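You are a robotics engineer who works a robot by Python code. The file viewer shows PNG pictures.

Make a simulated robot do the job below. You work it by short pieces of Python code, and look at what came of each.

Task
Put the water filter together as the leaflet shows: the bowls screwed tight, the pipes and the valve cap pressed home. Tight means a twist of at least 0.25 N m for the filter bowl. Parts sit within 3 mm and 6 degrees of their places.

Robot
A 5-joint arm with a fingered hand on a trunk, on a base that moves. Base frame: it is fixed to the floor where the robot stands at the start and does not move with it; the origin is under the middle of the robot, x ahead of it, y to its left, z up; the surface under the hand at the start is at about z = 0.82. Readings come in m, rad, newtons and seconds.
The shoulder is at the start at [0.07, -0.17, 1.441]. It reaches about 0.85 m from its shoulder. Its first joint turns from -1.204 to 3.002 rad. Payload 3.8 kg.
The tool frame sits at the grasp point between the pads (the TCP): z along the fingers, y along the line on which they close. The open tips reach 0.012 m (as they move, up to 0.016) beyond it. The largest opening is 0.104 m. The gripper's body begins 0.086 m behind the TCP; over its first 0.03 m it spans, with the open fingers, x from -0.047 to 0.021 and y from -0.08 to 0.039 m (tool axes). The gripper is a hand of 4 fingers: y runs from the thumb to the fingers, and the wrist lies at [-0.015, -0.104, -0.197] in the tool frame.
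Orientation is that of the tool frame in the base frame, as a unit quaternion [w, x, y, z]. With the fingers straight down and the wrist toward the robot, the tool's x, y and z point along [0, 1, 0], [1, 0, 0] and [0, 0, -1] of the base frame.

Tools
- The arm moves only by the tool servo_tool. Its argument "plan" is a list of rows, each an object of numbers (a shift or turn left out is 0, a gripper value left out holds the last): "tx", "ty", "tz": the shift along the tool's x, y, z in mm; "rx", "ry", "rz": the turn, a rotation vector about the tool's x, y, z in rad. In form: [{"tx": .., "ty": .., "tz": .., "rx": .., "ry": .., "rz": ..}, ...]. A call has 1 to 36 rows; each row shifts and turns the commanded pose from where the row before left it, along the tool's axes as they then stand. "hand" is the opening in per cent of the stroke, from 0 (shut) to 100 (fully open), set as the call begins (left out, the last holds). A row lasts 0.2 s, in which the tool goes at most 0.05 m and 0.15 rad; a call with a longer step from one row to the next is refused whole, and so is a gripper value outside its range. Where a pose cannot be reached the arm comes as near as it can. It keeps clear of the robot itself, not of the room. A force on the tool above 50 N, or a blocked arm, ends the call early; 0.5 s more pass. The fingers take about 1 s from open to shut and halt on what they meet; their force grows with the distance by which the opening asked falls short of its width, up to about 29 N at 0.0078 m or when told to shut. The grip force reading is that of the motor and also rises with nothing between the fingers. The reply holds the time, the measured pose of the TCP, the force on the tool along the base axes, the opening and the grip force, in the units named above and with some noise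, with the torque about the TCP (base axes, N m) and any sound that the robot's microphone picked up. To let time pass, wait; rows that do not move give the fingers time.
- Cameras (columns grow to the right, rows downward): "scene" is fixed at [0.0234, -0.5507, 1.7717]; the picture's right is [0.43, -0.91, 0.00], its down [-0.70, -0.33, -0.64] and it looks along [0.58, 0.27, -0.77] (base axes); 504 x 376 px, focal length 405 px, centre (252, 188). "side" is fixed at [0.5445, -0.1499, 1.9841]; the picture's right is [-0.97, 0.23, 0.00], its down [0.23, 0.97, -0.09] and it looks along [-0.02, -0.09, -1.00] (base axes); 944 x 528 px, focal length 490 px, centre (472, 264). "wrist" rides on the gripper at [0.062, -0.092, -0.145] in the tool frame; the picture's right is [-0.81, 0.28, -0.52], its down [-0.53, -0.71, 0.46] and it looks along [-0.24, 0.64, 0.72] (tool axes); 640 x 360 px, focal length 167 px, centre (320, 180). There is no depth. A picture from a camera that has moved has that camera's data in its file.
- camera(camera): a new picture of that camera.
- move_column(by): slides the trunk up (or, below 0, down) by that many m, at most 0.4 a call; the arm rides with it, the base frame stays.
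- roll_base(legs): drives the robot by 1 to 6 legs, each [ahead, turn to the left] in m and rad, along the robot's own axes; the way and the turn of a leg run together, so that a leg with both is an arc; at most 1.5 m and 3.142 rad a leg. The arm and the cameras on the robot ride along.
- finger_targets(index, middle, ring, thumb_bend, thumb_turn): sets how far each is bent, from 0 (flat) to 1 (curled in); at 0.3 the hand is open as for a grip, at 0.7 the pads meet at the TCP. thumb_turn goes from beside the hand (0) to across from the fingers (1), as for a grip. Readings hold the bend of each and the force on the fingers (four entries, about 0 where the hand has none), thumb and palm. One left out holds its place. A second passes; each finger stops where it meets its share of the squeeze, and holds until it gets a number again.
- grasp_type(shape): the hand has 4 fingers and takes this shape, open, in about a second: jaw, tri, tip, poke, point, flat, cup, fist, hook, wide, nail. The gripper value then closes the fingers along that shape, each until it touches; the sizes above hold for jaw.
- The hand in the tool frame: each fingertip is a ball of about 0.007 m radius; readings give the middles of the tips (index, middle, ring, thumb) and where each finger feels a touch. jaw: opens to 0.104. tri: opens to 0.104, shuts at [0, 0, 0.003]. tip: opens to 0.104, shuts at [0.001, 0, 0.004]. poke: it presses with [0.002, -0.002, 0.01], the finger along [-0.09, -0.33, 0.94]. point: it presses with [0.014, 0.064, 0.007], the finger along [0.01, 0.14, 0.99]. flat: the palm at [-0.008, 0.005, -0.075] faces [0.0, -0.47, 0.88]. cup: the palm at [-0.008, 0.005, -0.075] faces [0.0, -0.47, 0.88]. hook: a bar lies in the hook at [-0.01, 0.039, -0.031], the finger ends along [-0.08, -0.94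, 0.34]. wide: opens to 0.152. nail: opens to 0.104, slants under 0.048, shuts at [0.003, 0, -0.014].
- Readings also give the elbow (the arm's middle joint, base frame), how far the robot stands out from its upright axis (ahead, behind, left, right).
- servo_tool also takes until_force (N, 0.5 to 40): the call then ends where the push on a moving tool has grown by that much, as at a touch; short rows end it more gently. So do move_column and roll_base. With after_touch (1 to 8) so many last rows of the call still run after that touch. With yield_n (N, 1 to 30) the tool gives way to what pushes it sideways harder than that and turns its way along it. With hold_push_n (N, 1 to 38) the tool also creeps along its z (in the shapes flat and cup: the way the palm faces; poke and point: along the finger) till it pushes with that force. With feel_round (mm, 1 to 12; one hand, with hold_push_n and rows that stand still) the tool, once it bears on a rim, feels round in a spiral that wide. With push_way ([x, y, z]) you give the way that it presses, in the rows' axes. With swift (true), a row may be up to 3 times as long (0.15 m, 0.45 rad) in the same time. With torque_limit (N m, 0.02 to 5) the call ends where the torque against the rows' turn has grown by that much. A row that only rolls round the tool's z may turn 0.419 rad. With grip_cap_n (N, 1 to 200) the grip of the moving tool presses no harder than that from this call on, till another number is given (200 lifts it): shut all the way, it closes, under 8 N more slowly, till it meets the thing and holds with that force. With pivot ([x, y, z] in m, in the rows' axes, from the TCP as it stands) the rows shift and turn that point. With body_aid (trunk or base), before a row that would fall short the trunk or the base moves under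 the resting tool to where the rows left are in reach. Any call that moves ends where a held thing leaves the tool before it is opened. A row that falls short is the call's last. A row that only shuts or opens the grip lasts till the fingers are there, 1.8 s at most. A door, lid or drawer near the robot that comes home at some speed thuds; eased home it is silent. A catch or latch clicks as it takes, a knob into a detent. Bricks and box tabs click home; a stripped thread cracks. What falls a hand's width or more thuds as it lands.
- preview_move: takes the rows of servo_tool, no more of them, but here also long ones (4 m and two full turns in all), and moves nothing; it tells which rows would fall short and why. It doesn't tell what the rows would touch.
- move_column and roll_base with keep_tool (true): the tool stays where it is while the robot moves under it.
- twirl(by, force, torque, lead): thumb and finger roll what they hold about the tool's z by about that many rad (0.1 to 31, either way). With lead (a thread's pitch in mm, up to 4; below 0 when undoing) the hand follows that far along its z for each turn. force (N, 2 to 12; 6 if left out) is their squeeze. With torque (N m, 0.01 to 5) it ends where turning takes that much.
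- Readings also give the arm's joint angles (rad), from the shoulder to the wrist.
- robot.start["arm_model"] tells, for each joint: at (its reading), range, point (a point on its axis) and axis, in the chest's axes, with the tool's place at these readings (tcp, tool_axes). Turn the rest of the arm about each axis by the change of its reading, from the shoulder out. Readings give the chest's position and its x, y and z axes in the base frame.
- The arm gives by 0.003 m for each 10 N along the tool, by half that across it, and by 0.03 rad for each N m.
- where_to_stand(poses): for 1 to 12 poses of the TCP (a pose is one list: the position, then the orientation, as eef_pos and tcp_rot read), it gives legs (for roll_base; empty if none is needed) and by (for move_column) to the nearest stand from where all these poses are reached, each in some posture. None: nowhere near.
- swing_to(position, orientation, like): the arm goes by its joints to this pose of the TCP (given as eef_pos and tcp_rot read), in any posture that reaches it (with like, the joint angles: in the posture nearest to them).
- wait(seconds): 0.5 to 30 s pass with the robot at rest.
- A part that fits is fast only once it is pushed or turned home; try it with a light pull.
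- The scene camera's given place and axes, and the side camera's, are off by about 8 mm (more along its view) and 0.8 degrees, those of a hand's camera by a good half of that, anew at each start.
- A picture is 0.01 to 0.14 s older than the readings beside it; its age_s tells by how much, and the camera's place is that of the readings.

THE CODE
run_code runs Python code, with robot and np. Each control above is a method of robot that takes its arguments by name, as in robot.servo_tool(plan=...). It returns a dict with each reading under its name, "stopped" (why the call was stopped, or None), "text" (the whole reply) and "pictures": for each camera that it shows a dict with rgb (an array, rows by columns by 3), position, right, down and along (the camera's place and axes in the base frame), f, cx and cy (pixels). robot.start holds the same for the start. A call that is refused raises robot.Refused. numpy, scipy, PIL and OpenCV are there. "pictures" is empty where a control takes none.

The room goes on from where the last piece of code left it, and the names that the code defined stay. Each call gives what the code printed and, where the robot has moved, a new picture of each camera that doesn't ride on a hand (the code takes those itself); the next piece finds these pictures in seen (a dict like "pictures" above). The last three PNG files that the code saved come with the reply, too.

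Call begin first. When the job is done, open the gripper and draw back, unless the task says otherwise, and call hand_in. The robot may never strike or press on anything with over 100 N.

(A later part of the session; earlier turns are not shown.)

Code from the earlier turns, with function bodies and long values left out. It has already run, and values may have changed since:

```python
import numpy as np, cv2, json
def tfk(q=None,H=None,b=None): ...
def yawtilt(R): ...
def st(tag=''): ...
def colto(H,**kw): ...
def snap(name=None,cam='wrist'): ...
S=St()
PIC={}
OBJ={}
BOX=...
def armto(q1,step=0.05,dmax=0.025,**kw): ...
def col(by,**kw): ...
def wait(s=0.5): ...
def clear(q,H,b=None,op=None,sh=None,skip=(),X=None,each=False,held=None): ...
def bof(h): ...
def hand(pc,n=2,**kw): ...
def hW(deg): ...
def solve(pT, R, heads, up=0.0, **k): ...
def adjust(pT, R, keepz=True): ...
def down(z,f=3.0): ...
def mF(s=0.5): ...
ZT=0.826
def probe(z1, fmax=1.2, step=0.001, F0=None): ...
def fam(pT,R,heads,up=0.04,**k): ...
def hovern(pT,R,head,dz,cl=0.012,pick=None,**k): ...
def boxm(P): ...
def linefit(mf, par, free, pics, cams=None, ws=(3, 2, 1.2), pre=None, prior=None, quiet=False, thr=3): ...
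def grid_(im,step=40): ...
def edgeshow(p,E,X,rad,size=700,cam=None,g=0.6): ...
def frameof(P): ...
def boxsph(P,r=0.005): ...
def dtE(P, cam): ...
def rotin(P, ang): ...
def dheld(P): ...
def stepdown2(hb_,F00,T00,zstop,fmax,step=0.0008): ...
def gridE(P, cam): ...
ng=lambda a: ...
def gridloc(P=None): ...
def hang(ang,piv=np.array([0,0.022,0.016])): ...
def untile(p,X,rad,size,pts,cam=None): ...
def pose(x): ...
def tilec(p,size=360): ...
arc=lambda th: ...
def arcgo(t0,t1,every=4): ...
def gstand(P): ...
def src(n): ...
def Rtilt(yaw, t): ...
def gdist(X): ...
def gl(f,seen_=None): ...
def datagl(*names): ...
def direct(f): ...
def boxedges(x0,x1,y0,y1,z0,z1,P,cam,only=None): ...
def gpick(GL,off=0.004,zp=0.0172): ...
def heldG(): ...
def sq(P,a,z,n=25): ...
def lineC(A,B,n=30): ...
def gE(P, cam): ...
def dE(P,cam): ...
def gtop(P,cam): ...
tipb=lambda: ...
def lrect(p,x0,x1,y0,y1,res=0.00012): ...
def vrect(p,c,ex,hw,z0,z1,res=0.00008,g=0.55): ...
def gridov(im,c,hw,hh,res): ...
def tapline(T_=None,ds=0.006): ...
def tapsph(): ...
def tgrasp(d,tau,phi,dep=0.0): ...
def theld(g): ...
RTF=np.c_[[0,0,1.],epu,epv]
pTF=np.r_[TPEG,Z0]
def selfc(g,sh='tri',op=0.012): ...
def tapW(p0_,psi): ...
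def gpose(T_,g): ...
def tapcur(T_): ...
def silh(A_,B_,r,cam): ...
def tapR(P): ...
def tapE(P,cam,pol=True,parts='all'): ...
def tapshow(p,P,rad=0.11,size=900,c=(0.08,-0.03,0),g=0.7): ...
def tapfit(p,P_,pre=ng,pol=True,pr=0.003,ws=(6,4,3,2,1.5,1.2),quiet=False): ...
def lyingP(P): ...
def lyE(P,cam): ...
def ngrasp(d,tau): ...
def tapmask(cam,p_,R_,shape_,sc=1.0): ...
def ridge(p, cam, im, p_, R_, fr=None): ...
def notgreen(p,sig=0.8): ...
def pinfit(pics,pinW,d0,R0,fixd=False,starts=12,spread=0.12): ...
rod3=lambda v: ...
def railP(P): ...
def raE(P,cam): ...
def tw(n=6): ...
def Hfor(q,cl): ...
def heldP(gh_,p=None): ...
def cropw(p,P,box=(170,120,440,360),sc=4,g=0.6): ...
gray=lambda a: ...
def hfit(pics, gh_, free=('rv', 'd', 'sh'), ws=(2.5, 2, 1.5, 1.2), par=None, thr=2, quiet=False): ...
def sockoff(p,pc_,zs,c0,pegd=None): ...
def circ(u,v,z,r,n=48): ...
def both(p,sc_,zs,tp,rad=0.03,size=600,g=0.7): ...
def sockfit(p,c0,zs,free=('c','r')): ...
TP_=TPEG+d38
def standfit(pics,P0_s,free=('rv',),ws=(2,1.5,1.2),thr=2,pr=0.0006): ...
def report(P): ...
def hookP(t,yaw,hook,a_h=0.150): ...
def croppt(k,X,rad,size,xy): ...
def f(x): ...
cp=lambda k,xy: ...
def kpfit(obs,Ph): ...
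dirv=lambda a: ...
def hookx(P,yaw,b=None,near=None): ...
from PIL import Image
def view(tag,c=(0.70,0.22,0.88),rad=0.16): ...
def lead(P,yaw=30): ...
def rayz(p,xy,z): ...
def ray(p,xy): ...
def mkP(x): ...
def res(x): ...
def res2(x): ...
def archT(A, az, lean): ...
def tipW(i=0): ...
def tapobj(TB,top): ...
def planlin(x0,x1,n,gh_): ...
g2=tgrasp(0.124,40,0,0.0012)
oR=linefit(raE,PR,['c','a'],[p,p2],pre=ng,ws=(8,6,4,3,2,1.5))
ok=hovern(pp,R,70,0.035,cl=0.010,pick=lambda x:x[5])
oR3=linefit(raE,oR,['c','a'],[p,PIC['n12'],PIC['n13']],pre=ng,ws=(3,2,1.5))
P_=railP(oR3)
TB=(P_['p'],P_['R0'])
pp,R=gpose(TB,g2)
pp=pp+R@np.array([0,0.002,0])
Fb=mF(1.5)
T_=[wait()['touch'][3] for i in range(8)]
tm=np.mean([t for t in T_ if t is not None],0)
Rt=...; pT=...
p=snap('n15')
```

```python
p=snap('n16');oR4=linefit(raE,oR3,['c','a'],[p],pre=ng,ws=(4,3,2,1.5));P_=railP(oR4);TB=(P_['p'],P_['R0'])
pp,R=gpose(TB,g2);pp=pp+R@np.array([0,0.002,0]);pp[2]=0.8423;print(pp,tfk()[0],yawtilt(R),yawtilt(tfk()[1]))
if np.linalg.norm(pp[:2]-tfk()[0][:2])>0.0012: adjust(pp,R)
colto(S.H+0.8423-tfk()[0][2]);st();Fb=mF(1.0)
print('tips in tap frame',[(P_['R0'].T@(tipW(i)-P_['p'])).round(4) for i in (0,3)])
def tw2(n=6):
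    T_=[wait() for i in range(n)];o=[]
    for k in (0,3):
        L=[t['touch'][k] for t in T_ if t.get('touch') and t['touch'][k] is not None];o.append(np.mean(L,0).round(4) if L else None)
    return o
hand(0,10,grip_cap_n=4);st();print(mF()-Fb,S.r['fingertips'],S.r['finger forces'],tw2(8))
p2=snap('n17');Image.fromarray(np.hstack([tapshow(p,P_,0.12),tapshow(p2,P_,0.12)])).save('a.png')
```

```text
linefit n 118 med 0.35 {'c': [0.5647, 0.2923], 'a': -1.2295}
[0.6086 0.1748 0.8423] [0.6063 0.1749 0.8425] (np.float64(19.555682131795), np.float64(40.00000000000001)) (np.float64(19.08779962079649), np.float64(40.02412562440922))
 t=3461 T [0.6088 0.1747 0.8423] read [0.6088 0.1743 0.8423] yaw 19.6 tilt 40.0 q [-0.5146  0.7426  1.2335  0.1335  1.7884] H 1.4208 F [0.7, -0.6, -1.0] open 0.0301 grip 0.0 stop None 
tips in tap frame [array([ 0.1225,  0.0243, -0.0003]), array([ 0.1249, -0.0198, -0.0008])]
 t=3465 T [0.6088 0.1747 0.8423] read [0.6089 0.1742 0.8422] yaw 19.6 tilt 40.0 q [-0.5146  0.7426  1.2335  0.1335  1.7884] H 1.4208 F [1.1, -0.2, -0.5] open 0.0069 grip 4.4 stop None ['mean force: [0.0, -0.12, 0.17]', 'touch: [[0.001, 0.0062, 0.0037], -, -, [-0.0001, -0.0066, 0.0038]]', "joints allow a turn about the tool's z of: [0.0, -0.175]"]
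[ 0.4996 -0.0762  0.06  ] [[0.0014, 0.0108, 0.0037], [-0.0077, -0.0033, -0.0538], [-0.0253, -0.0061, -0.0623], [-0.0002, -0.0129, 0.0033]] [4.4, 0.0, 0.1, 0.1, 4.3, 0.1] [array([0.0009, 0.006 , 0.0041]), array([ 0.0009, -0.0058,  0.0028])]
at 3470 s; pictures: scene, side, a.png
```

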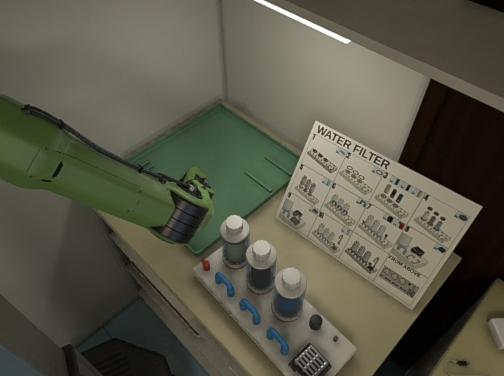

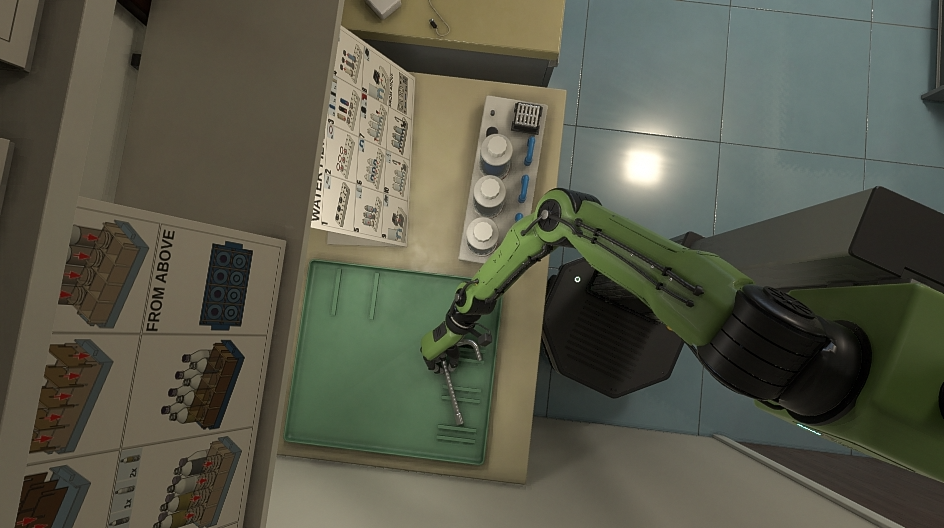

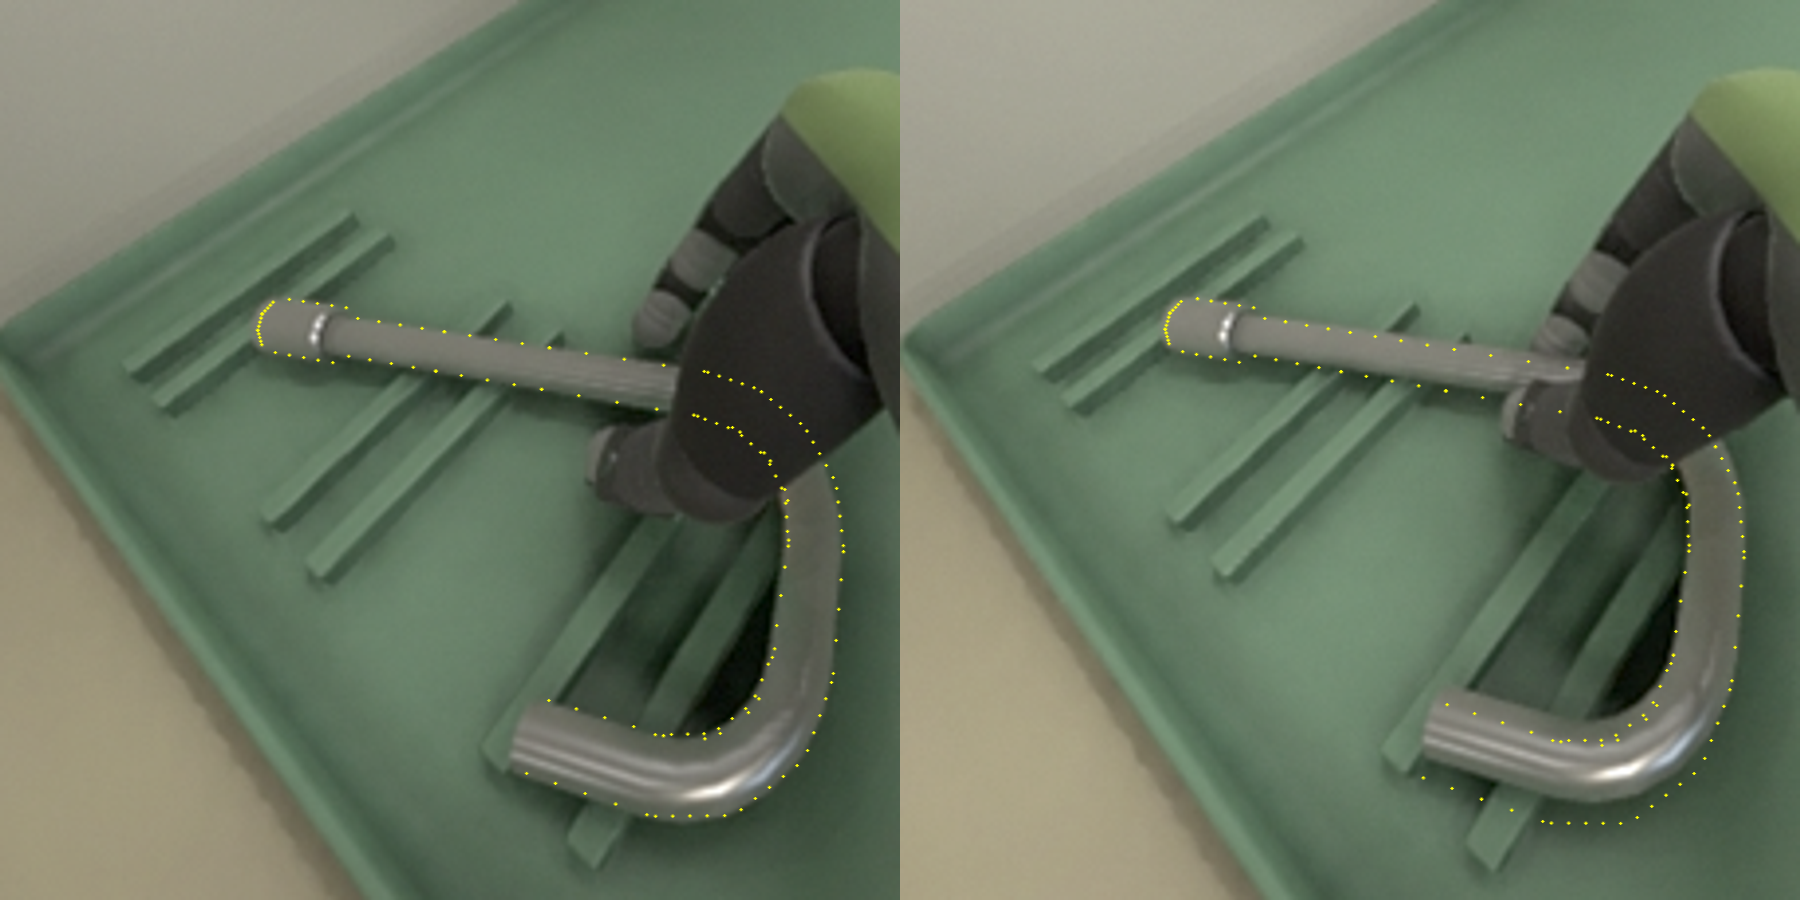

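```python
for cap in (7,10,13):
    hand(0,5,grip_cap_n=cap);print(cap,S.r['opening'],S.r['fingertips'][0],S.r['fingertips'][3],S.r['finger forces'],tw2(4))
    assert S.r['finger forces'][4]>3
col(0.005);print(mF()-Fb);col(0.018);st();wait(2);print(mF(1)-Fb,S.r['fingertips'],S.r['finger forces'],tw2(6))
p=snap('n18');ps=snap('n18s','side');pc_=snap('n18c','scene');pT,Rt=tfk()
PINT=np.array([0.001,0.0,0.0035])
o18=pinfit([p,ps],pT+Rt@PINT,0.123,TB[1],starts=3,spread=0.06)
X=tapline()@o18['R0'].T+o18['p'];print((X[[0,20,33,-1]]-[0,0,ZT]).round(4))
Image.fromarray(np.hstack([tapshow(p,o18,0.12),tapshow(ps,o18,0.12)])).save('a.png')
```

```text
7 0.0062 [0.0014, 0.0108, 0.0037] [0.0011, -0.0107, 0.0029] [7.4, 0.0, 0.0, 0.1, 7.2, 0.1] [array([0.0012, 0.0058, 0.0039]), array([ 0.0008, -0.0064,  0.0035])]
10 0.0057 [0.0014, 0.0108, 0.0037] [0.0005, -0.0112, 0.0032] [9.4, 0.1, 0.1, 0.0, 9.1, 0.0] [array([0.0012, 0.006 , 0.004 ]), array([ 0.0011, -0.0058,  0.003 ])]
13 0.0057 [0.0014, 0.0108, 0.0037] [0.0016, -0.0108, 0.0024] [11.8, 0.0, 0.0, 0.1, 11.8, 0.0] [array([0.0011, 0.007 , 0.004 ]), array([ 0.001 , -0.0051,  0.0029])]
[ 0.0726 -0.155  -0.71  ]
 t=3481 T [0.6088 0.1747 0.8651] read [0.6093 0.1757 0.864 ] yaw 19.5 tilt 40.0 q [-0.5142  0.7421  1.2329  0.1334  1.7882] H 1.4438 F [1.0, -0.1, -0.6] open 0.0057 grip 12.4 stop None ['touch: [[0.0013, 0.0068, 0.0041], -, -, [0.0015, -0.005, 0.0028]]']
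[ 0.0538 -0.0032 -0.6   ] [[0.0014, 0.0108, 0.0037], [-0.0083, -0.0022, -0.0589], [-0.0244, -0.0032, -0.0645], [0.0016, -0.0108, 0.0024]] [11.7, 0.0, 0.0, 0.0, 11.7, 0.0] [array([0.001 , 0.0069, 0.0039]), array([ 0.0013, -0.005 ,  0.0032])]
score 62.5 d 0.1241 shift [0.0002 0.0005 0.0002] rot [-0.1  1.   2.3]
[[0.5621 0.2935 0.0379]
 [0.6068 0.1821 0.0374]
 [0.5958 0.1184 0.0377]
 [0.5326 0.1469 0.0387]]
at 3487 s; pictures: scene, side, a.png
```

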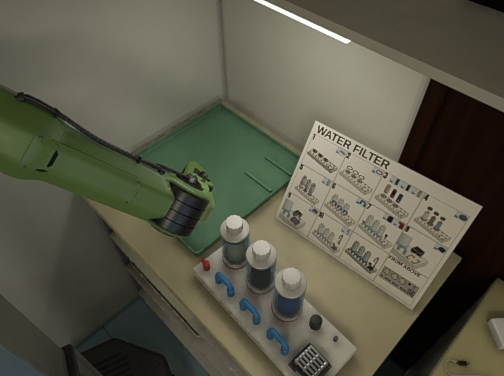

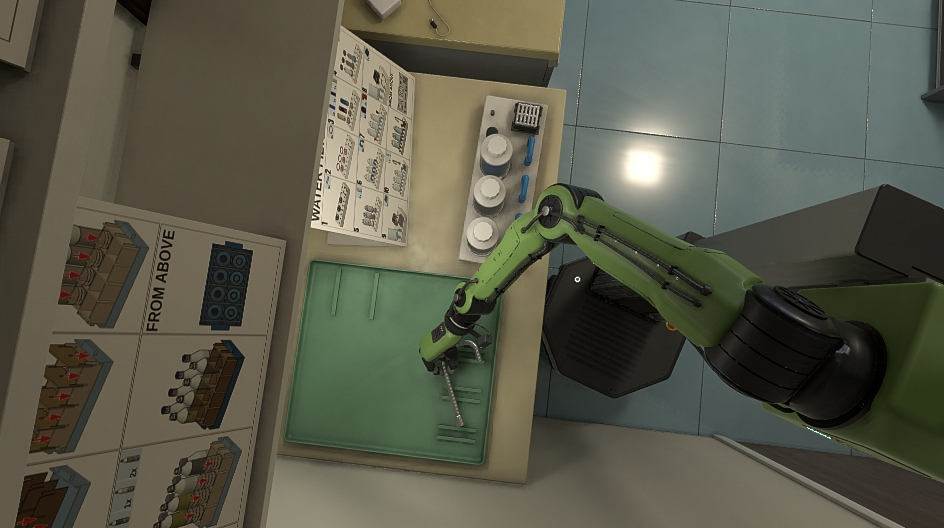

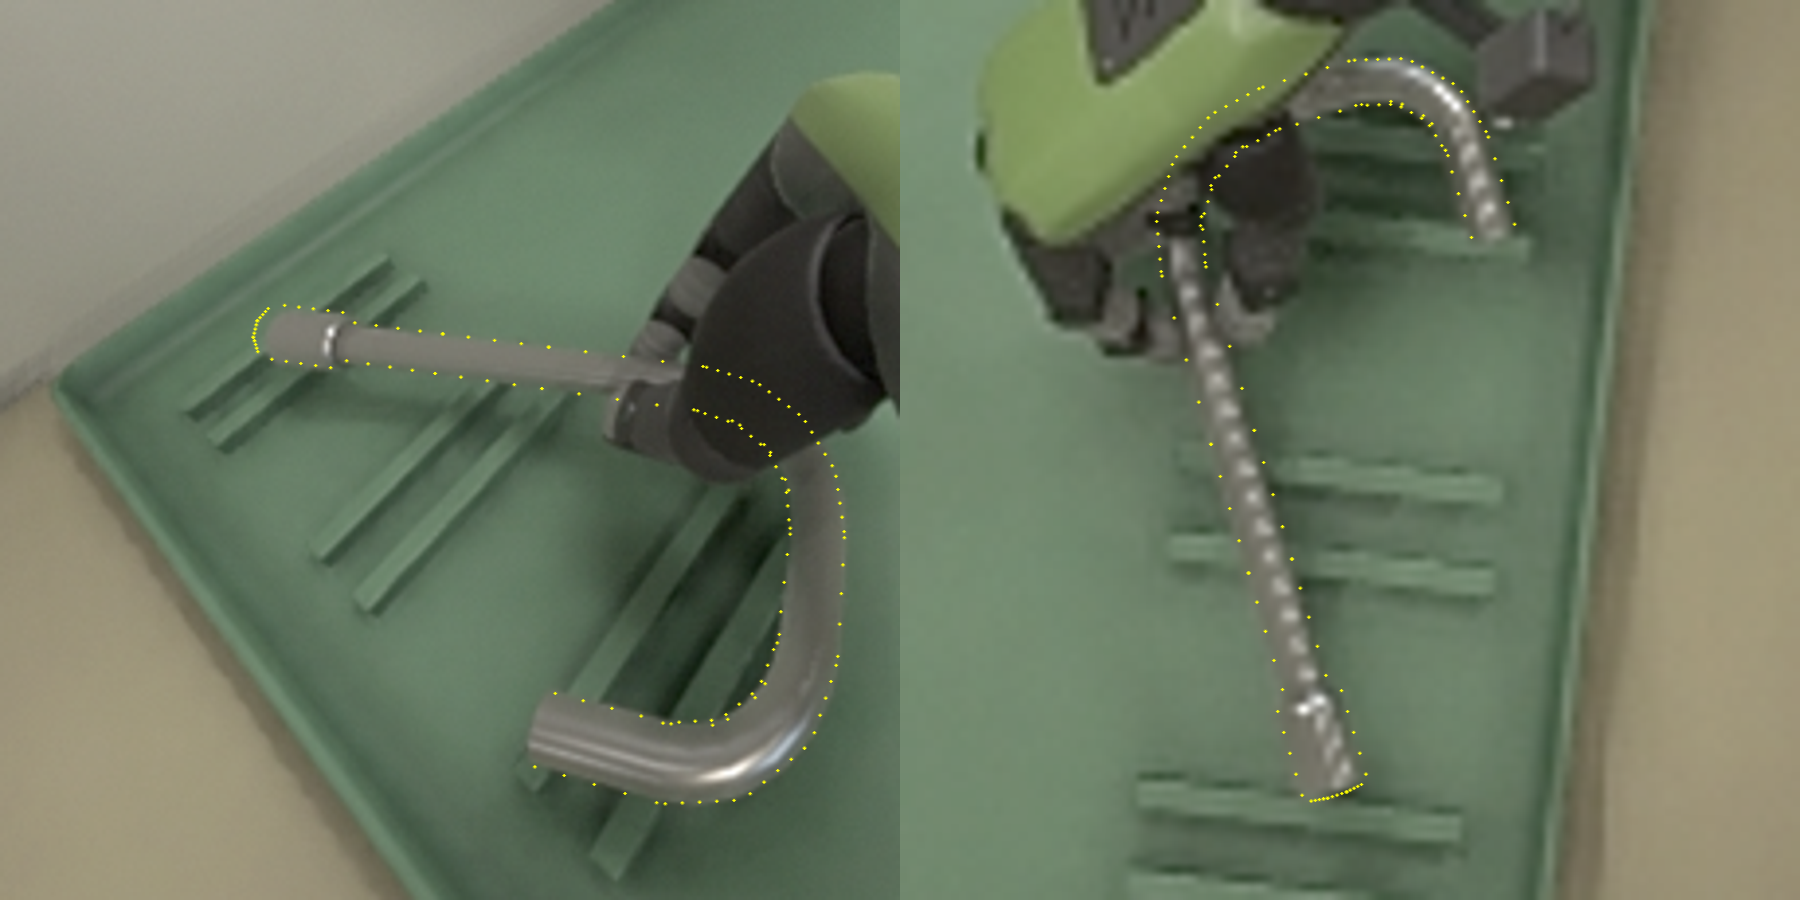

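```python
PINT=np.array([0.0012,0.0008,0.0035])
gh=(o18['R0'].T@(pT-o18['p']),o18['R0'].T@Rt);S.held=theld(gh)
for k in [k for k in OBJ if k.startswith('tap')]: del OBJ[k]
print(pTF,RTF.round(3),TP_)
pp,R=gpose((pTF,RTF),gh);fam(pp,R,range(8,26,3),0.06,skip=('peg8',))
xp=solve(pp,R,[15],0.06,skip=('peg8',))[0][2];x0=np.r_[S.q,S.H]
for t in np.linspace(0,1,9):
    q=x0[:5]+(xp[:5]-x0[:5])*t;H_=Hfor(q,0.03);p_,R_=tfk(q,H_);print(round(t,2),round(H_,3),p_.round(3),(R_@gh[1].T)[2].round(2),clear(q,H_))
for H_ in (1.44,1.48):
    print(H_,[(h,)+clear(xp[:5],H_,bof(hW(h))) for h in range(70,12,-7)])
```

```text
[ 0.5534 -0.4325  0.8605] [[ 0.     0.997  0.077]
 [ 0.    -0.077  0.997]
 [ 1.     0.     0.   ]] [ 0.5526 -0.4319]
   head 8 [-0.08  1.02  2.07 -1.52  0.26  1.26] jm 0.44 -0.0087 plate
   head 11 [-0.24  1.12  2.04 -1.45  0.46  1.29] jm 0.47 -0.0086 plate
   head 14 [-0.4   1.21  2.01 -1.41  0.66  1.32] jm 0.51 -0.0086 plate
   head 17 [-0.56  1.3   1.97 -1.37  0.86  1.34] jm 0.54 -0.0086 plate
   head 20 [-0.71  1.38  1.94 -1.34  1.05  1.36] jm 0.44 -0.0086 plate
   head 23 [-0.86  1.45  1.9  -1.31  1.23  1.38] jm 0.29 -0.0086 plate
0.0 1.452 [0.609 0.175 0.873] [-0.   -0.02  1.  ] (0.0311, 'rail2')
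0.12 1.464 [0.635 0.185 0.9  ] [0.18 0.06 0.98] (0.0329, 'rail2')
0.25 1.468 [0.659 0.192 0.924] [0.37 0.12 0.92] (0.0332, 'rail2')
0.38 1.46 [0.679 0.196 0.941] [0.55 0.16 0.82] (0.0333, 'rail2')
0.5 1.448 [0.695 0.198 0.958] [0.7  0.17 0.69] (0.0329, 'floor')
0.62 1.428 [0.708 0.196 0.971] [0.83 0.15 0.54] (0.0303, 'floor')
0.75 1.404 [0.716 0.192 0.984] [0.92 0.12 0.37] (0.0318, 'floor')
0.88 1.372 [0.719 0.185 0.993] [0.98 0.07 0.18] (0.0331, 'floor')
1.0 1.332 [0.718 0.176 0.996] [ 1. -0. -0.] (0.034, 'floor')
1.44 [(70, 0.142, 'floor'), (63, 0.142, 'floor'), (56, 0.1192, 'leaf'), (49, 0.0683, 'leaf'), (42, 0.0809, 'leaf'), (35, 0.0939, 'b1'), (28, 0.0629, 'b2'), (21, 0.0504, 'b2'), (14, 0.0879, 'dtray')]
1.48 [(70, 0.1436, 'shelf'), (63, 0.1377, 'shelf'), (56, 0.1294, 'leaf'), (49, 0.0864, 'leaf'), (42, 0.1003, 'leaf'), (35, 0.0981, 'b1'), (28, 0.0688, 'b2'), (21, 0.0575, 'b2'), (14, 0.0966, 'b2')]
at 3487 s; pictures: none, as the robot has not moved
```

```python
colto(1.468)
for t,H_ in ((0.3,1.468),(0.5,1.45),(0.7,1.42),(0.85,1.385),(1.0,1.335)):
    q=x0[:5]+(xp[:5]-x0[:5])*t
    assert armto(q,step=0.03,dmax=0.006);colto(H_);print(t,S.r['opening'],S.r['finger forces'],S.r.get('touch'));assert S.r['finger forces'][4]>6
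wait(2);st();print(S.r['fingertips'],S.r['finger forces'],tw2(8))
p=snap('n19');ps=snap('n19s','side');pc_=snap('n19c','scene');pT,Rt=tfk()
o19=pinfit([p,ps,pc_],pT+Rt@PINT,0.1241,Rt@gh[1].T,starts=3,spread=0.05)
print(o19['R0'].round(3),o19['p'])
gh19=(o19['R0'].T@(pT-o19['p']),o19['R0'].T@Rt)
P19,gh19b=hfit([p],gh19);print(P19['R0'].round(3),P19['p'])
Image.fromarray(np.hstack([tapshow(k,P19,0.13,640) for k in (p,ps,pc_)])).save('a.png')
```

```text
0.3 0.0064 [11.9, 0.1, 0.0, 0.1, 12.1, 0.0] [[0.0034, 0.0065, 0.004], None, None, [0.0015, -0.0058, 0.0021]]
0.5 0.0068 [13.1, 0.0, 0.0, 0.0, 13.3, 0.0] [[0.0061, 0.0061, 0.0038], None, None, [0.0054, -0.0061, 0.0019]]
0.7 0.0068 [13.1, 0.0, 0.0, 0.1, 13.4, 0.0] [[0.0059, 0.0067, 0.0043], None, None, [0.005, -0.0054, 0.0032]]
0.85 0.0068 [13.2, 0.0, 0.1, 0.0, 13.3, 0.1] [[0.0065, 0.0057, 0.0042], None, None, [0.0051, -0.0058, 0.0028]]
1.0 0.0063 [13.3, 0.0, 0.1, 0.0, 13.3, 0.1] [[0.0062, 0.0056, 0.0035], None, None, [0.0065, -0.0059, 0.0024]]
 t=3508 T [0.7169 0.1759 0.9992] read [0.7174 0.1746 0.9985] yaw 51.5 tilt 50.3 q [-0.4551  1.2471  1.9981 -1.3935  0.7276] H 1.3350 F [0.3, -0.2, -0.6] open 0.0063 grip 12.9 stop None ['mean force: [0.05, -0.06, -0.68]', 'touch: [[0.0021, 0.0071, 0.0039], -, -, [0.004, -0.005, 0.0027]]']
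[[0.0009, 0.0114, 0.0041], [-0.0083, -0.0022, -0.0589], [-0.0244, -0.0032, -0.0645], [0.0064, -0.0097, 0.0024]] [12.5, 0.0, 0.0, 0.0, 12.9, 0.0] [array([0.0031, 0.0062, 0.0039]), array([ 0.0021, -0.0054,  0.0032])]
score 21.8 d 0.1206 shift [ 0.0007 -0.0001  0.0004] rot [ 3.  -0.9  4.9]
[[-0.013  0.567 -0.824]
 [-0.054  0.822  0.567]
 [ 0.998  0.052  0.02 ]] [0.7213 0.1818 0.876 ]
linefit n 142 med 0.16 {'rv': [-0.0025, 0.0066, 0.1247], 'd': 0.1203, 'sh': [-0.0016, 0.0011, -0.005]}
[[-0.     0.461 -0.888]
 [-0.052  0.886  0.46 ]
 [ 0.999  0.046  0.024]] [0.7174 0.1829 0.8708]
at 3512 s; pictures: scene, side, a.png
```

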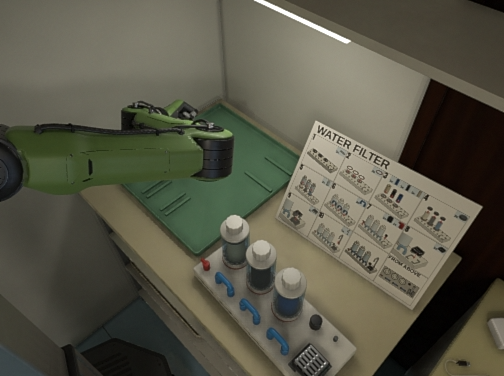

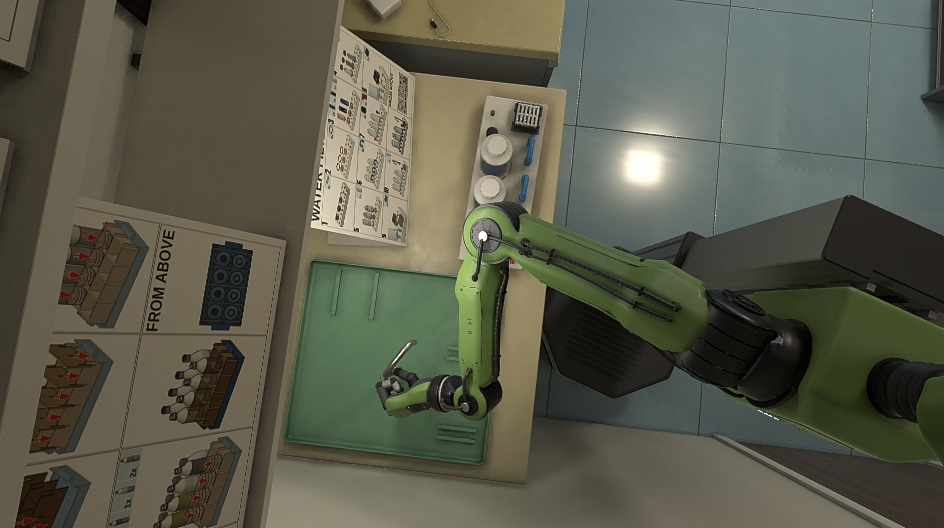

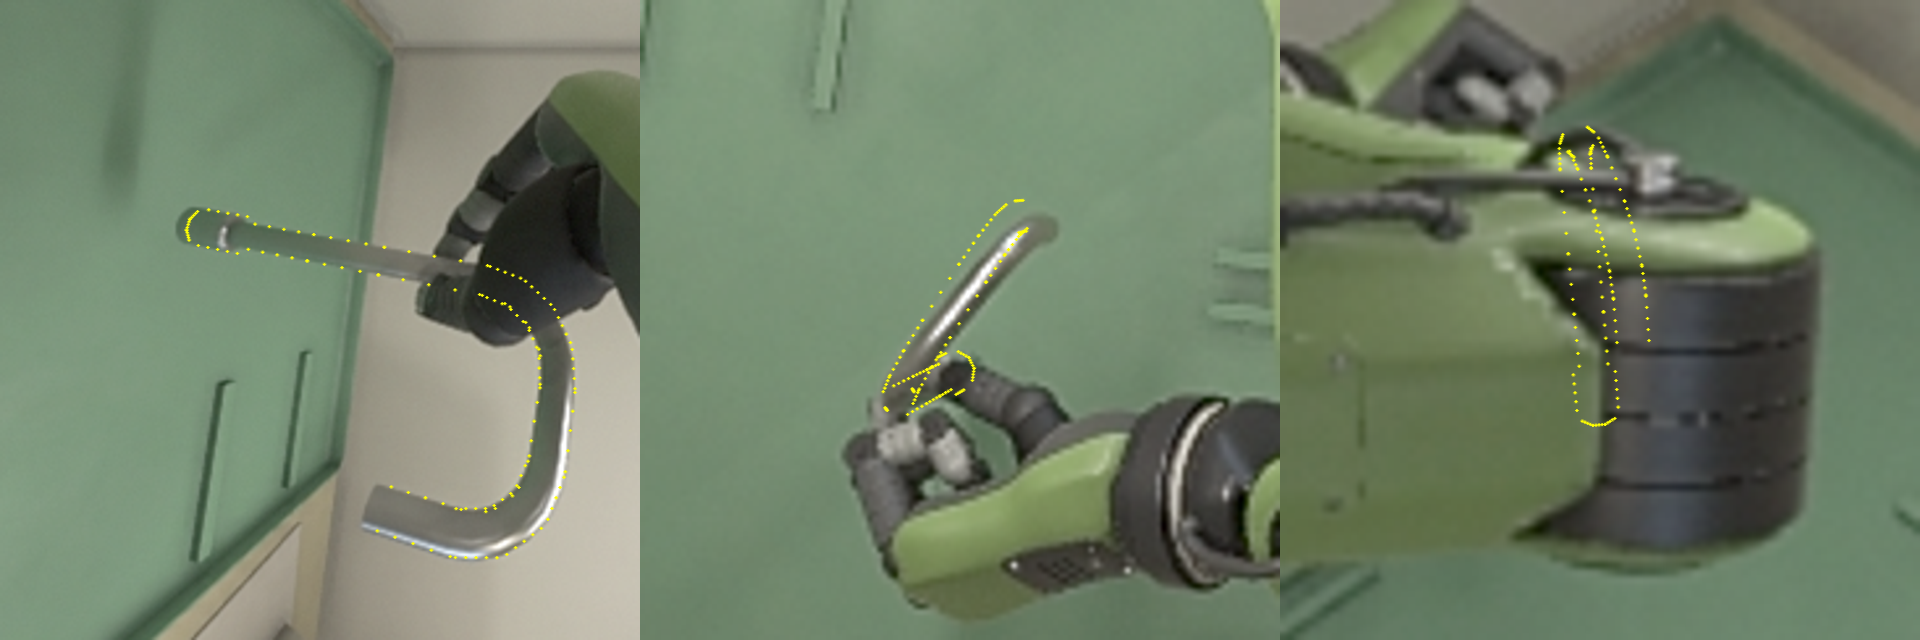

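```python
for i in range(10):
    r=wait(1.0);print(r['time_s'],r['opening'],r['fingertips'][0],r['fingertips'][3],r['finger forces'][0],r['finger forces'][4],r['touch'][0],r['touch'][3],r['bend'])
p=snap('n20');ps=snap('n20s','side')
Image.fromarray(np.hstack([cropw(PIC[k],heldP(gh,PIC[k]),sc=2.3) for k in ('n18','n19','n20')])).save('a.png')
```

```text
3513.2 0.0075 [0.0043, 0.01, 0.0042] [0.0043, -0.0114, 0.0036] 13.0 13.2 [0.005, 0.0062, 0.0041] [0.0034, -0.0054, 0.0029] [0.68, 1.0, 1.0, 0.68, 1.0]
3514.2 0.0075 [0.0043, 0.01, 0.0042] [0.0043, -0.0114, 0.0036] 13.0 13.1 [0.0048, 0.0062, 0.0036] [0.0037, -0.0065, 0.0031] [0.68, 1.0, 1.0, 0.68, 1.0]
3515.2 0.0067 [0.0043, 0.01, 0.0042] [0.0058, -0.0119, 0.0032] 12.9 13.1 [0.0058, 0.0057, 0.0046] [0.0064, -0.006, 0.0024] [0.68, 1.0, 1.0, 0.68, 0.99]
3516.2 0.0065 [0.0028, 0.0098, 0.0037] [0.0058, -0.0119, 0.0032] 12.6 12.8 [0.0036, 0.0061, 0.0039] [0.0046, -0.0058, 0.0021] [0.67, 1.0, 1.0, 0.68, 0.99]
3517.2 0.0061 [0.0035, 0.0103, 0.0038] [0.0021, -0.0116, 0.0036] 13.1 12.9 [0.003, 0.0064, 0.0045] [0.0018, -0.0055, 0.0027] [0.67, 1.0, 1.0, 0.68, 1.0]
3518.2 0.006 [0.0035, 0.0103, 0.0038] [0.0021, -0.0116, 0.0036] 13.0 12.9 [0.0037, 0.0057, 0.0046] [0.0018, -0.0046, 0.0033] [0.67, 1.0, 1.0, 0.68, 1.0]
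3519.2 0.006 [0.0035, 0.0103, 0.0038] [0.0021, -0.0116, 0.0036] 12.9 12.9 [0.0028, 0.0064, 0.0039] [0.002, -0.0047, 0.0032] [0.67, 1.0, 1.0, 0.68, 1.0]
3520.2 0.0061 [0.0022, 0.0112, 0.0041] [0.0028, -0.0108, 0.0039] 12.8 12.8 [0.0026, 0.0061, 0.0048] [0.0028, -0.0061, 0.0032] [0.67, 1.0, 1.0, 0.68, 1.0]
3521.2 0.0061 [0.0022, 0.0112, 0.0041] [0.0028, -0.0108, 0.0039] 12.8 12.7 [0.0028, 0.0057, 0.004] [0.0036, -0.005, 0.0031] [0.67, 1.0, 1.0, 0.68, 1.0]
3522.2 0.0061 [0.0022, 0.0112, 0.0041] [0.0028, -0.0108, 0.0039] 12.7 12.8 [0.0033, 0.0061, 0.0038] [0.0031, -0.0068, 0.0026] [0.67, 1.0, 1.0, 0.68, 1.0]
at 3522 s; pictures: scene, side, a.png
```

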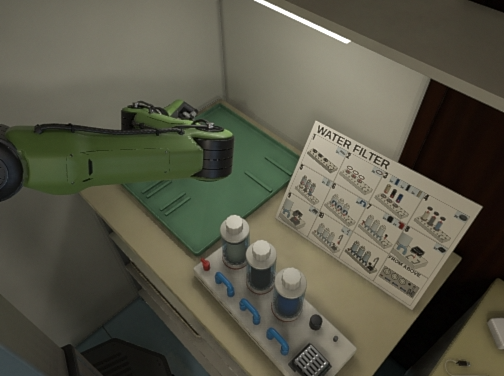

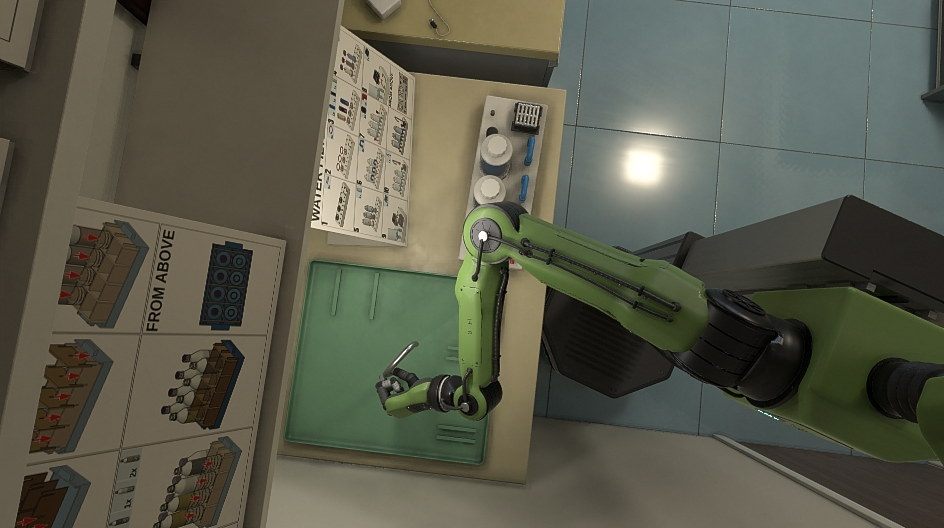

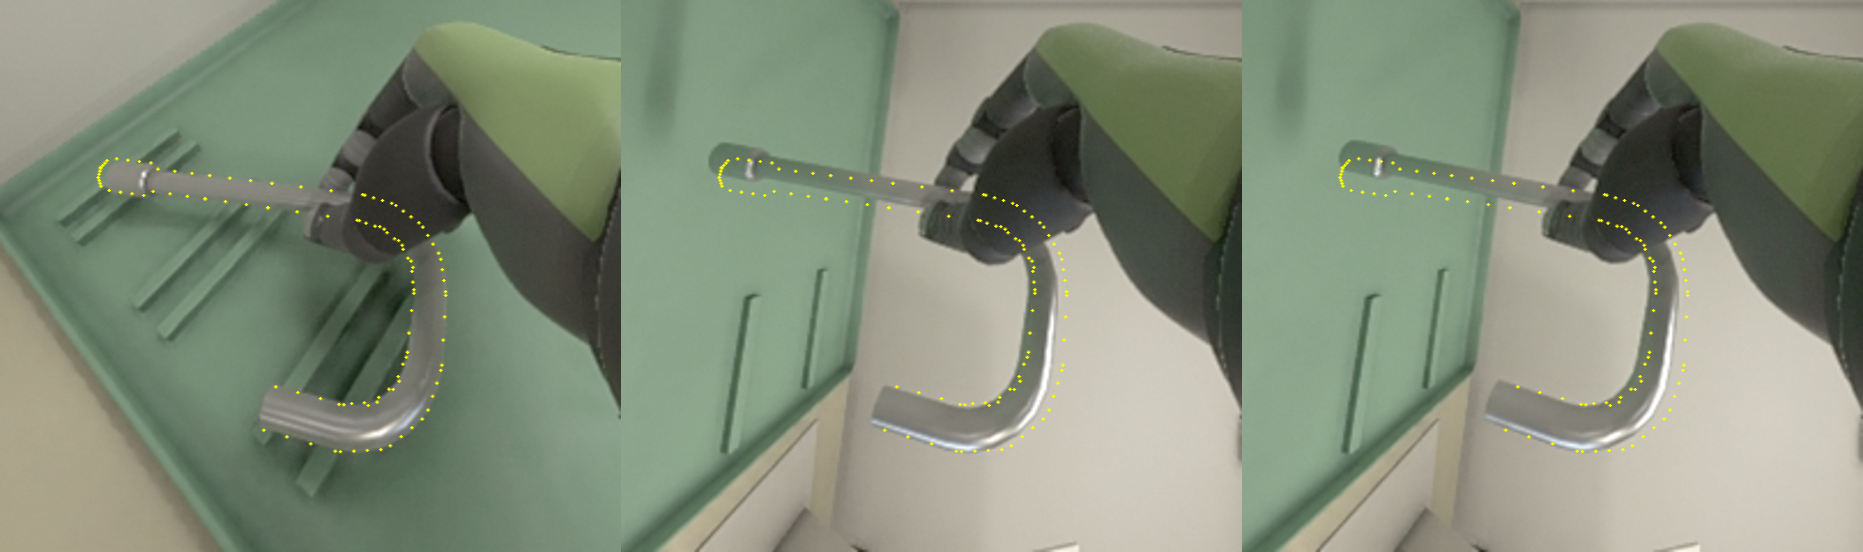

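```python
def sockpix(p):
    # bright glint on the socket's shoulder and the dark socket's outline, by template shift
    import cv2
    a=p['rgb'].astype(np.float32).mean(-1);return a
import cv2
ref=PIC['n20']['rgb'].astype(np.float32).mean(-1)
def shift(a,box):
    x0_,y0_,x1_,y1_=box;t=ref[y0_:y1_,x0_:x1_];m=8
    r=cv2.matchTemplate(cv2.resize(a[y0_-m:y1_+m,x0_-m:x1_+m],None,fx=4,fy=4,interpolation=cv2.INTER_CUBIC),cv2.resize(t,None,fx=4,fy=4,interpolation=cv2.INTER_CUBIC),cv2.TM_CCOEFF_NORMED)
    _,mx,_,loc=cv2.minMaxLoc(r);return (np.array(loc)/4-m).round(2).tolist()
for i in range(14):
    r=wait(1.5);a=snap()['rgb'].astype(np.float32).mean(-1)
    print(r['time_s'],r['opening'],r['finger forces'][0],r['touch'][0][0],r['touch'][3][0],shift(a,(208,176,245,204)),shift(a,(272,278,320,318)))
```

```text
3523.7 0.0061 12.8 0.0033 0.0023 [0.0, 0.0] [0.0, 0.0]
3525.2 0.0061 12.8 0.0031 0.0034 [0.0, 0.0] [0.0, 0.0]
3526.7 0.0061 12.9 0.0027 0.003 [0.0, 0.0] [0.0, 0.0]
3528.2 0.0061 12.8 0.0033 0.0029 [0.0, 0.0] [0.0, 0.0]
3529.7 0.0061 12.8 0.0031 0.0035 [0.0, 0.0] [0.0, 0.0]
3531.2 0.0061 12.8 0.0029 0.0024 [0.0, 0.0] [0.0, 0.0]
3532.7 0.0061 12.8 0.003 0.0034 [0.0, 0.0] [0.0, 0.0]
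3534.2 0.0061 12.8 0.0033 0.0029 [0.0, 0.0] [0.0, 0.0]
3535.7 0.0061 12.9 0.0035 0.0034 [0.0, 0.0] [0.0, 0.0]
3537.2 0.0061 12.8 0.0032 0.003 [0.0, 0.0] [0.0, 0.0]
3538.7 0.0061 12.9 0.0024 0.0031 [0.0, 0.0] [0.0, 0.0]
3540.2 0.0061 13.2 0.0022 0.0019 [7.0, -5.25] [-5.75, 1.25]
3541.7 0.0064 12.9 0.0008 0.0001 [2.75, 1.75] [1.0, 1.25]
3543.2 0.0064 13.0 0.0011 0.0017 [2.5, 1.75] [1.25, 1.25]
at 3543 s; pictures: scene, side
```

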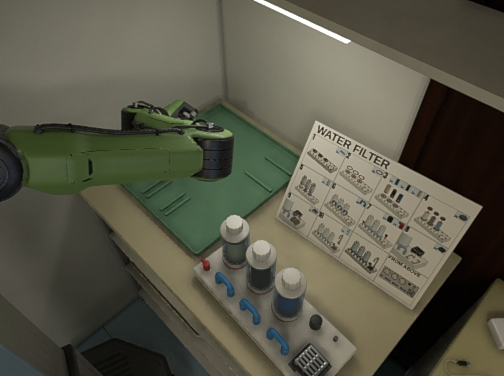

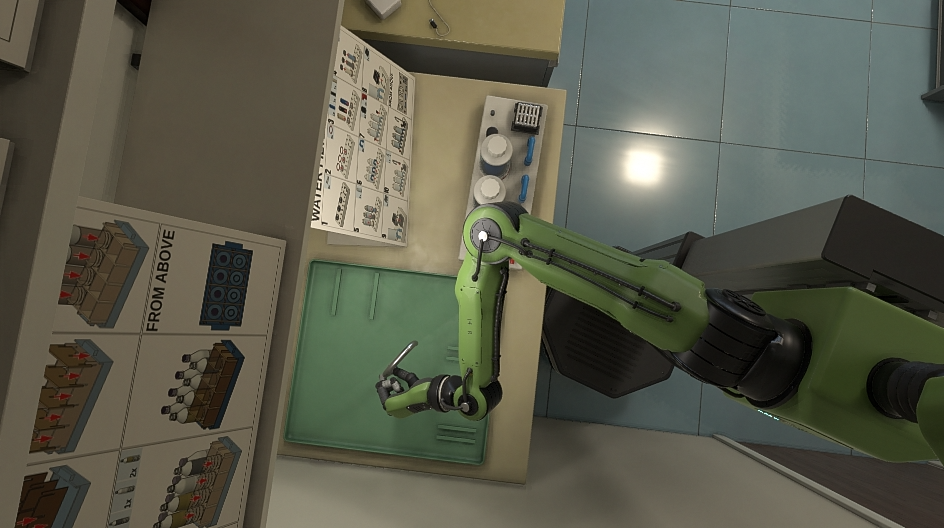

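```python
col(-0.03)
hand(0,5,grip_cap_n=10.5)
ref=snap('n21')['rgb'].astype(np.float32).mean(-1)
for i in range(20):
    r=wait(2.0);a=snap()['rgb'].astype(np.float32).mean(-1)
    print(r['time_s'],r['opening'],r['gripper_force'],r['finger forces'][0],r['touch'][0],r['touch'][3],shift(a,(208,176,245,204)),shift(a,(272,278,320,318)))
    if r['finger forces'][4]<4: break
```

```text
3547.5 0.0065 10.5 10.5 [0.0015, 0.006, 0.0032] [0.0013, -0.0071, 0.0032] [1.75, -1.75] [-0.75, 1.25]
3549.5 0.0065 10.1 10.6 [0.0006, 0.0064, 0.0025] [0.0007, -0.0061, 0.0033] [1.75, -1.75] [-0.75, 1.25]
3551.5 0.0065 10.4 10.5 [0.0018, 0.0066, 0.0027] [0.001, -0.006, 0.0024] [1.75, -1.75] [-0.75, 1.25]
3553.5 0.0065 10.2 10.5 [0.001, 0.0064, 0.0031] [0.0008, -0.0059, 0.0029] [1.75, -1.75] [-0.75, 1.25]
3555.5 0.0065 10.5 10.6 [0.0009, 0.0059, 0.0031] [0.001, -0.0059, 0.0033] [1.75, -1.75] [-0.75, 1.25]
3557.5 0.0065 10.7 10.5 [0.0014, 0.006, 0.0032] [0.0014, -0.0064, 0.0027] [1.75, -1.75] [-0.75, 1.25]
3559.5 0.0074 10.6 10.8 [0.0009, 0.0058, 0.0033] [0.0009, -0.0063, 0.0032] [2.75, -4.0] [-1.25, 1.25]
3561.5 0.0057 10.6 10.5 [0.0004, 0.0053, 0.0025] [0.0003, -0.0059, 0.0031] [2.75, -3.75] [-1.25, 1.75]
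3563.5 0.0057 10.1 10.5 [0.0011, 0.0059, 0.0026] [0.0004, -0.0065, 0.0034] [2.75, -3.75] [-1.25, 1.75]
3565.5 0.0057 11.0 10.2 [0.0011, 0.0065, 0.0041] [0.0005, -0.0049, 0.0033] [1.5, 0.0] [0.0, -0.5]
3567.5 0.0072 10.6 10.1 [0.001, 0.0067, 0.0039] [0.001, -0.0055, 0.0016] [1.75, -2.0] [0.0, -0.25]
3569.5 0.0075 10.7 10.3 [0.0017, 0.0055, 0.0026] [0.0009, -0.0057, 0.003] [-1.0, 0.25] [0.0, 0.0]
3571.5 0.0059 10.5 10.1 [0.0026, 0.0072, 0.004] [0.0017, -0.005, 0.0033] [-0.25, -1.25] [0.0, -0.75]
3573.5 0.0059 11.1 10.0 [0.002, 0.0076, 0.0046] [0.0018, -0.0053, 0.0023] [-0.25, -1.25] [0.0, -0.75]
3575.5 0.0076 10.2 10.4 [0.0019, 0.007, 0.0027] [0.0016, -0.0057, 0.0023] [5.5, -8.0] [-1.25, 0.5]
3577.5 0.0071 10.6 10.1 [0.0033, 0.0055, 0.0027] [0.0022, -0.0062, 0.0023] [4.5, -6.5] [-3.0, 1.25]
3579.5 0.0062 10.3 10.4 [0.0013, 0.0065, 0.0023] [0.0006, -0.006, 0.0023] [3.75, -5.0] [-1.5, 1.5]
3581.5 0.0072 10.7 10.2 [0.0013, 0.0067, 0.0029] [0.0001, -0.0055, 0.0023] [1.25, -0.25] [-0.25, 0.25]
3583.5 0.0072 11.2 10.0 [0.0009, 0.0068, 0.0027] [0.0005, -0.0068, 0.0019] [1.75, -1.0] [-0.5, 0.5]
3585.5 0.0072 10.5 9.9 [0.0003, 0.0061, 0.0035] [0.0017, -0.0054, 0.0019] [1.75, -1.0] [-0.5, 0.5]
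at 3586 s; pictures: scene, side
```

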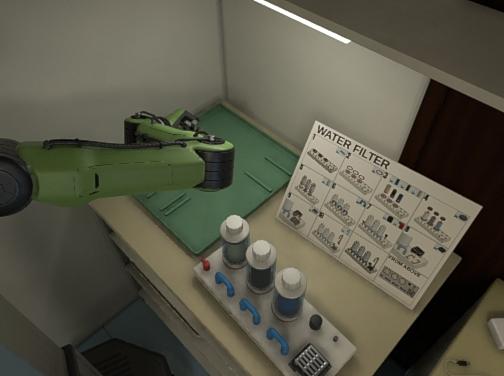

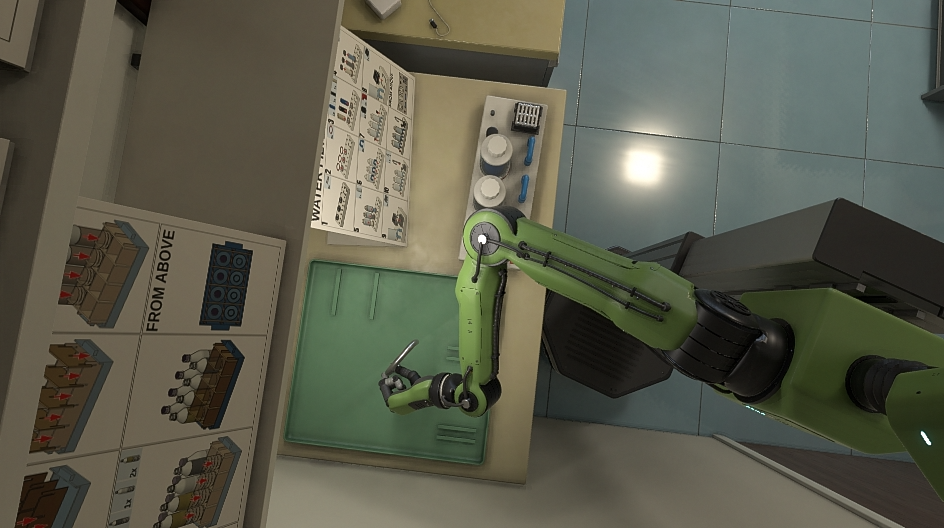

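```python
import dis
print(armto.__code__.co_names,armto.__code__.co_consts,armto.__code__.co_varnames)
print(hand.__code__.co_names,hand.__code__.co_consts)
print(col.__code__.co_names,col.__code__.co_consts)
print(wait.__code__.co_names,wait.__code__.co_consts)
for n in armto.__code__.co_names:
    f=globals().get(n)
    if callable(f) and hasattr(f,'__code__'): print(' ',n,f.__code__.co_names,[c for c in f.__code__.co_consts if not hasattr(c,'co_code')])
print(heldP(gh19)['p'])
Fb=mF(1.5);col(-0.012);print(probe(0.944,0.7,0.001,Fb));st();print(heldP(gh19)['p'])
```

```text
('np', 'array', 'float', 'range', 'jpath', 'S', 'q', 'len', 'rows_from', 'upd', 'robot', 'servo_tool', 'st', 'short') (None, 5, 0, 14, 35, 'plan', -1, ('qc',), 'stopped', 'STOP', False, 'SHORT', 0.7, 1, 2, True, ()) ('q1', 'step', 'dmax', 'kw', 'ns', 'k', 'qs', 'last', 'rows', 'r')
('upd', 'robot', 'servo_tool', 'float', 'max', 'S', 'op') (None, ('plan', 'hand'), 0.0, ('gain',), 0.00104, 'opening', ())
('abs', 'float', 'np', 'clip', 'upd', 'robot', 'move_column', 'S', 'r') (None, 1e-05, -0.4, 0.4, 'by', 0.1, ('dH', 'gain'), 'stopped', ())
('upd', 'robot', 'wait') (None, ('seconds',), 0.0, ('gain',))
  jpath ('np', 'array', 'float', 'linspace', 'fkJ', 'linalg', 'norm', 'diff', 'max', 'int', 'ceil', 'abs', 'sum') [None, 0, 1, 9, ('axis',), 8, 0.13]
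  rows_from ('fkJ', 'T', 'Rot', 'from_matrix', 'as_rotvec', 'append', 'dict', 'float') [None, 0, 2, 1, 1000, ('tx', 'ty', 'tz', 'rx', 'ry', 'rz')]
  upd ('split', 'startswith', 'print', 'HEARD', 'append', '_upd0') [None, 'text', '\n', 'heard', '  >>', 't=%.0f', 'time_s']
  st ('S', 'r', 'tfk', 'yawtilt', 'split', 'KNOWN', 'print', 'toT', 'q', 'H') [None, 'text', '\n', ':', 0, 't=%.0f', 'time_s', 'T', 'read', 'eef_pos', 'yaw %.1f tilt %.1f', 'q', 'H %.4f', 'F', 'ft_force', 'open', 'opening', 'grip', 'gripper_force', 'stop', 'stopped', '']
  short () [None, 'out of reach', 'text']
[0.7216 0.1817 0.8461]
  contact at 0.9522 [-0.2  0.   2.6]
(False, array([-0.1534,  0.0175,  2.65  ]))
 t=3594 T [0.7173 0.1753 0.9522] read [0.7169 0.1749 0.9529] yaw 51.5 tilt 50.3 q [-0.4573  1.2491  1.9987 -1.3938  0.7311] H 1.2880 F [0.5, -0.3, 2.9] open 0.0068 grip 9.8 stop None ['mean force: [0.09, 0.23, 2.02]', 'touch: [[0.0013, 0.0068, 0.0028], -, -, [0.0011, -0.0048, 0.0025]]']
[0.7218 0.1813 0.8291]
at 3594 s; pictures: scene, side
```

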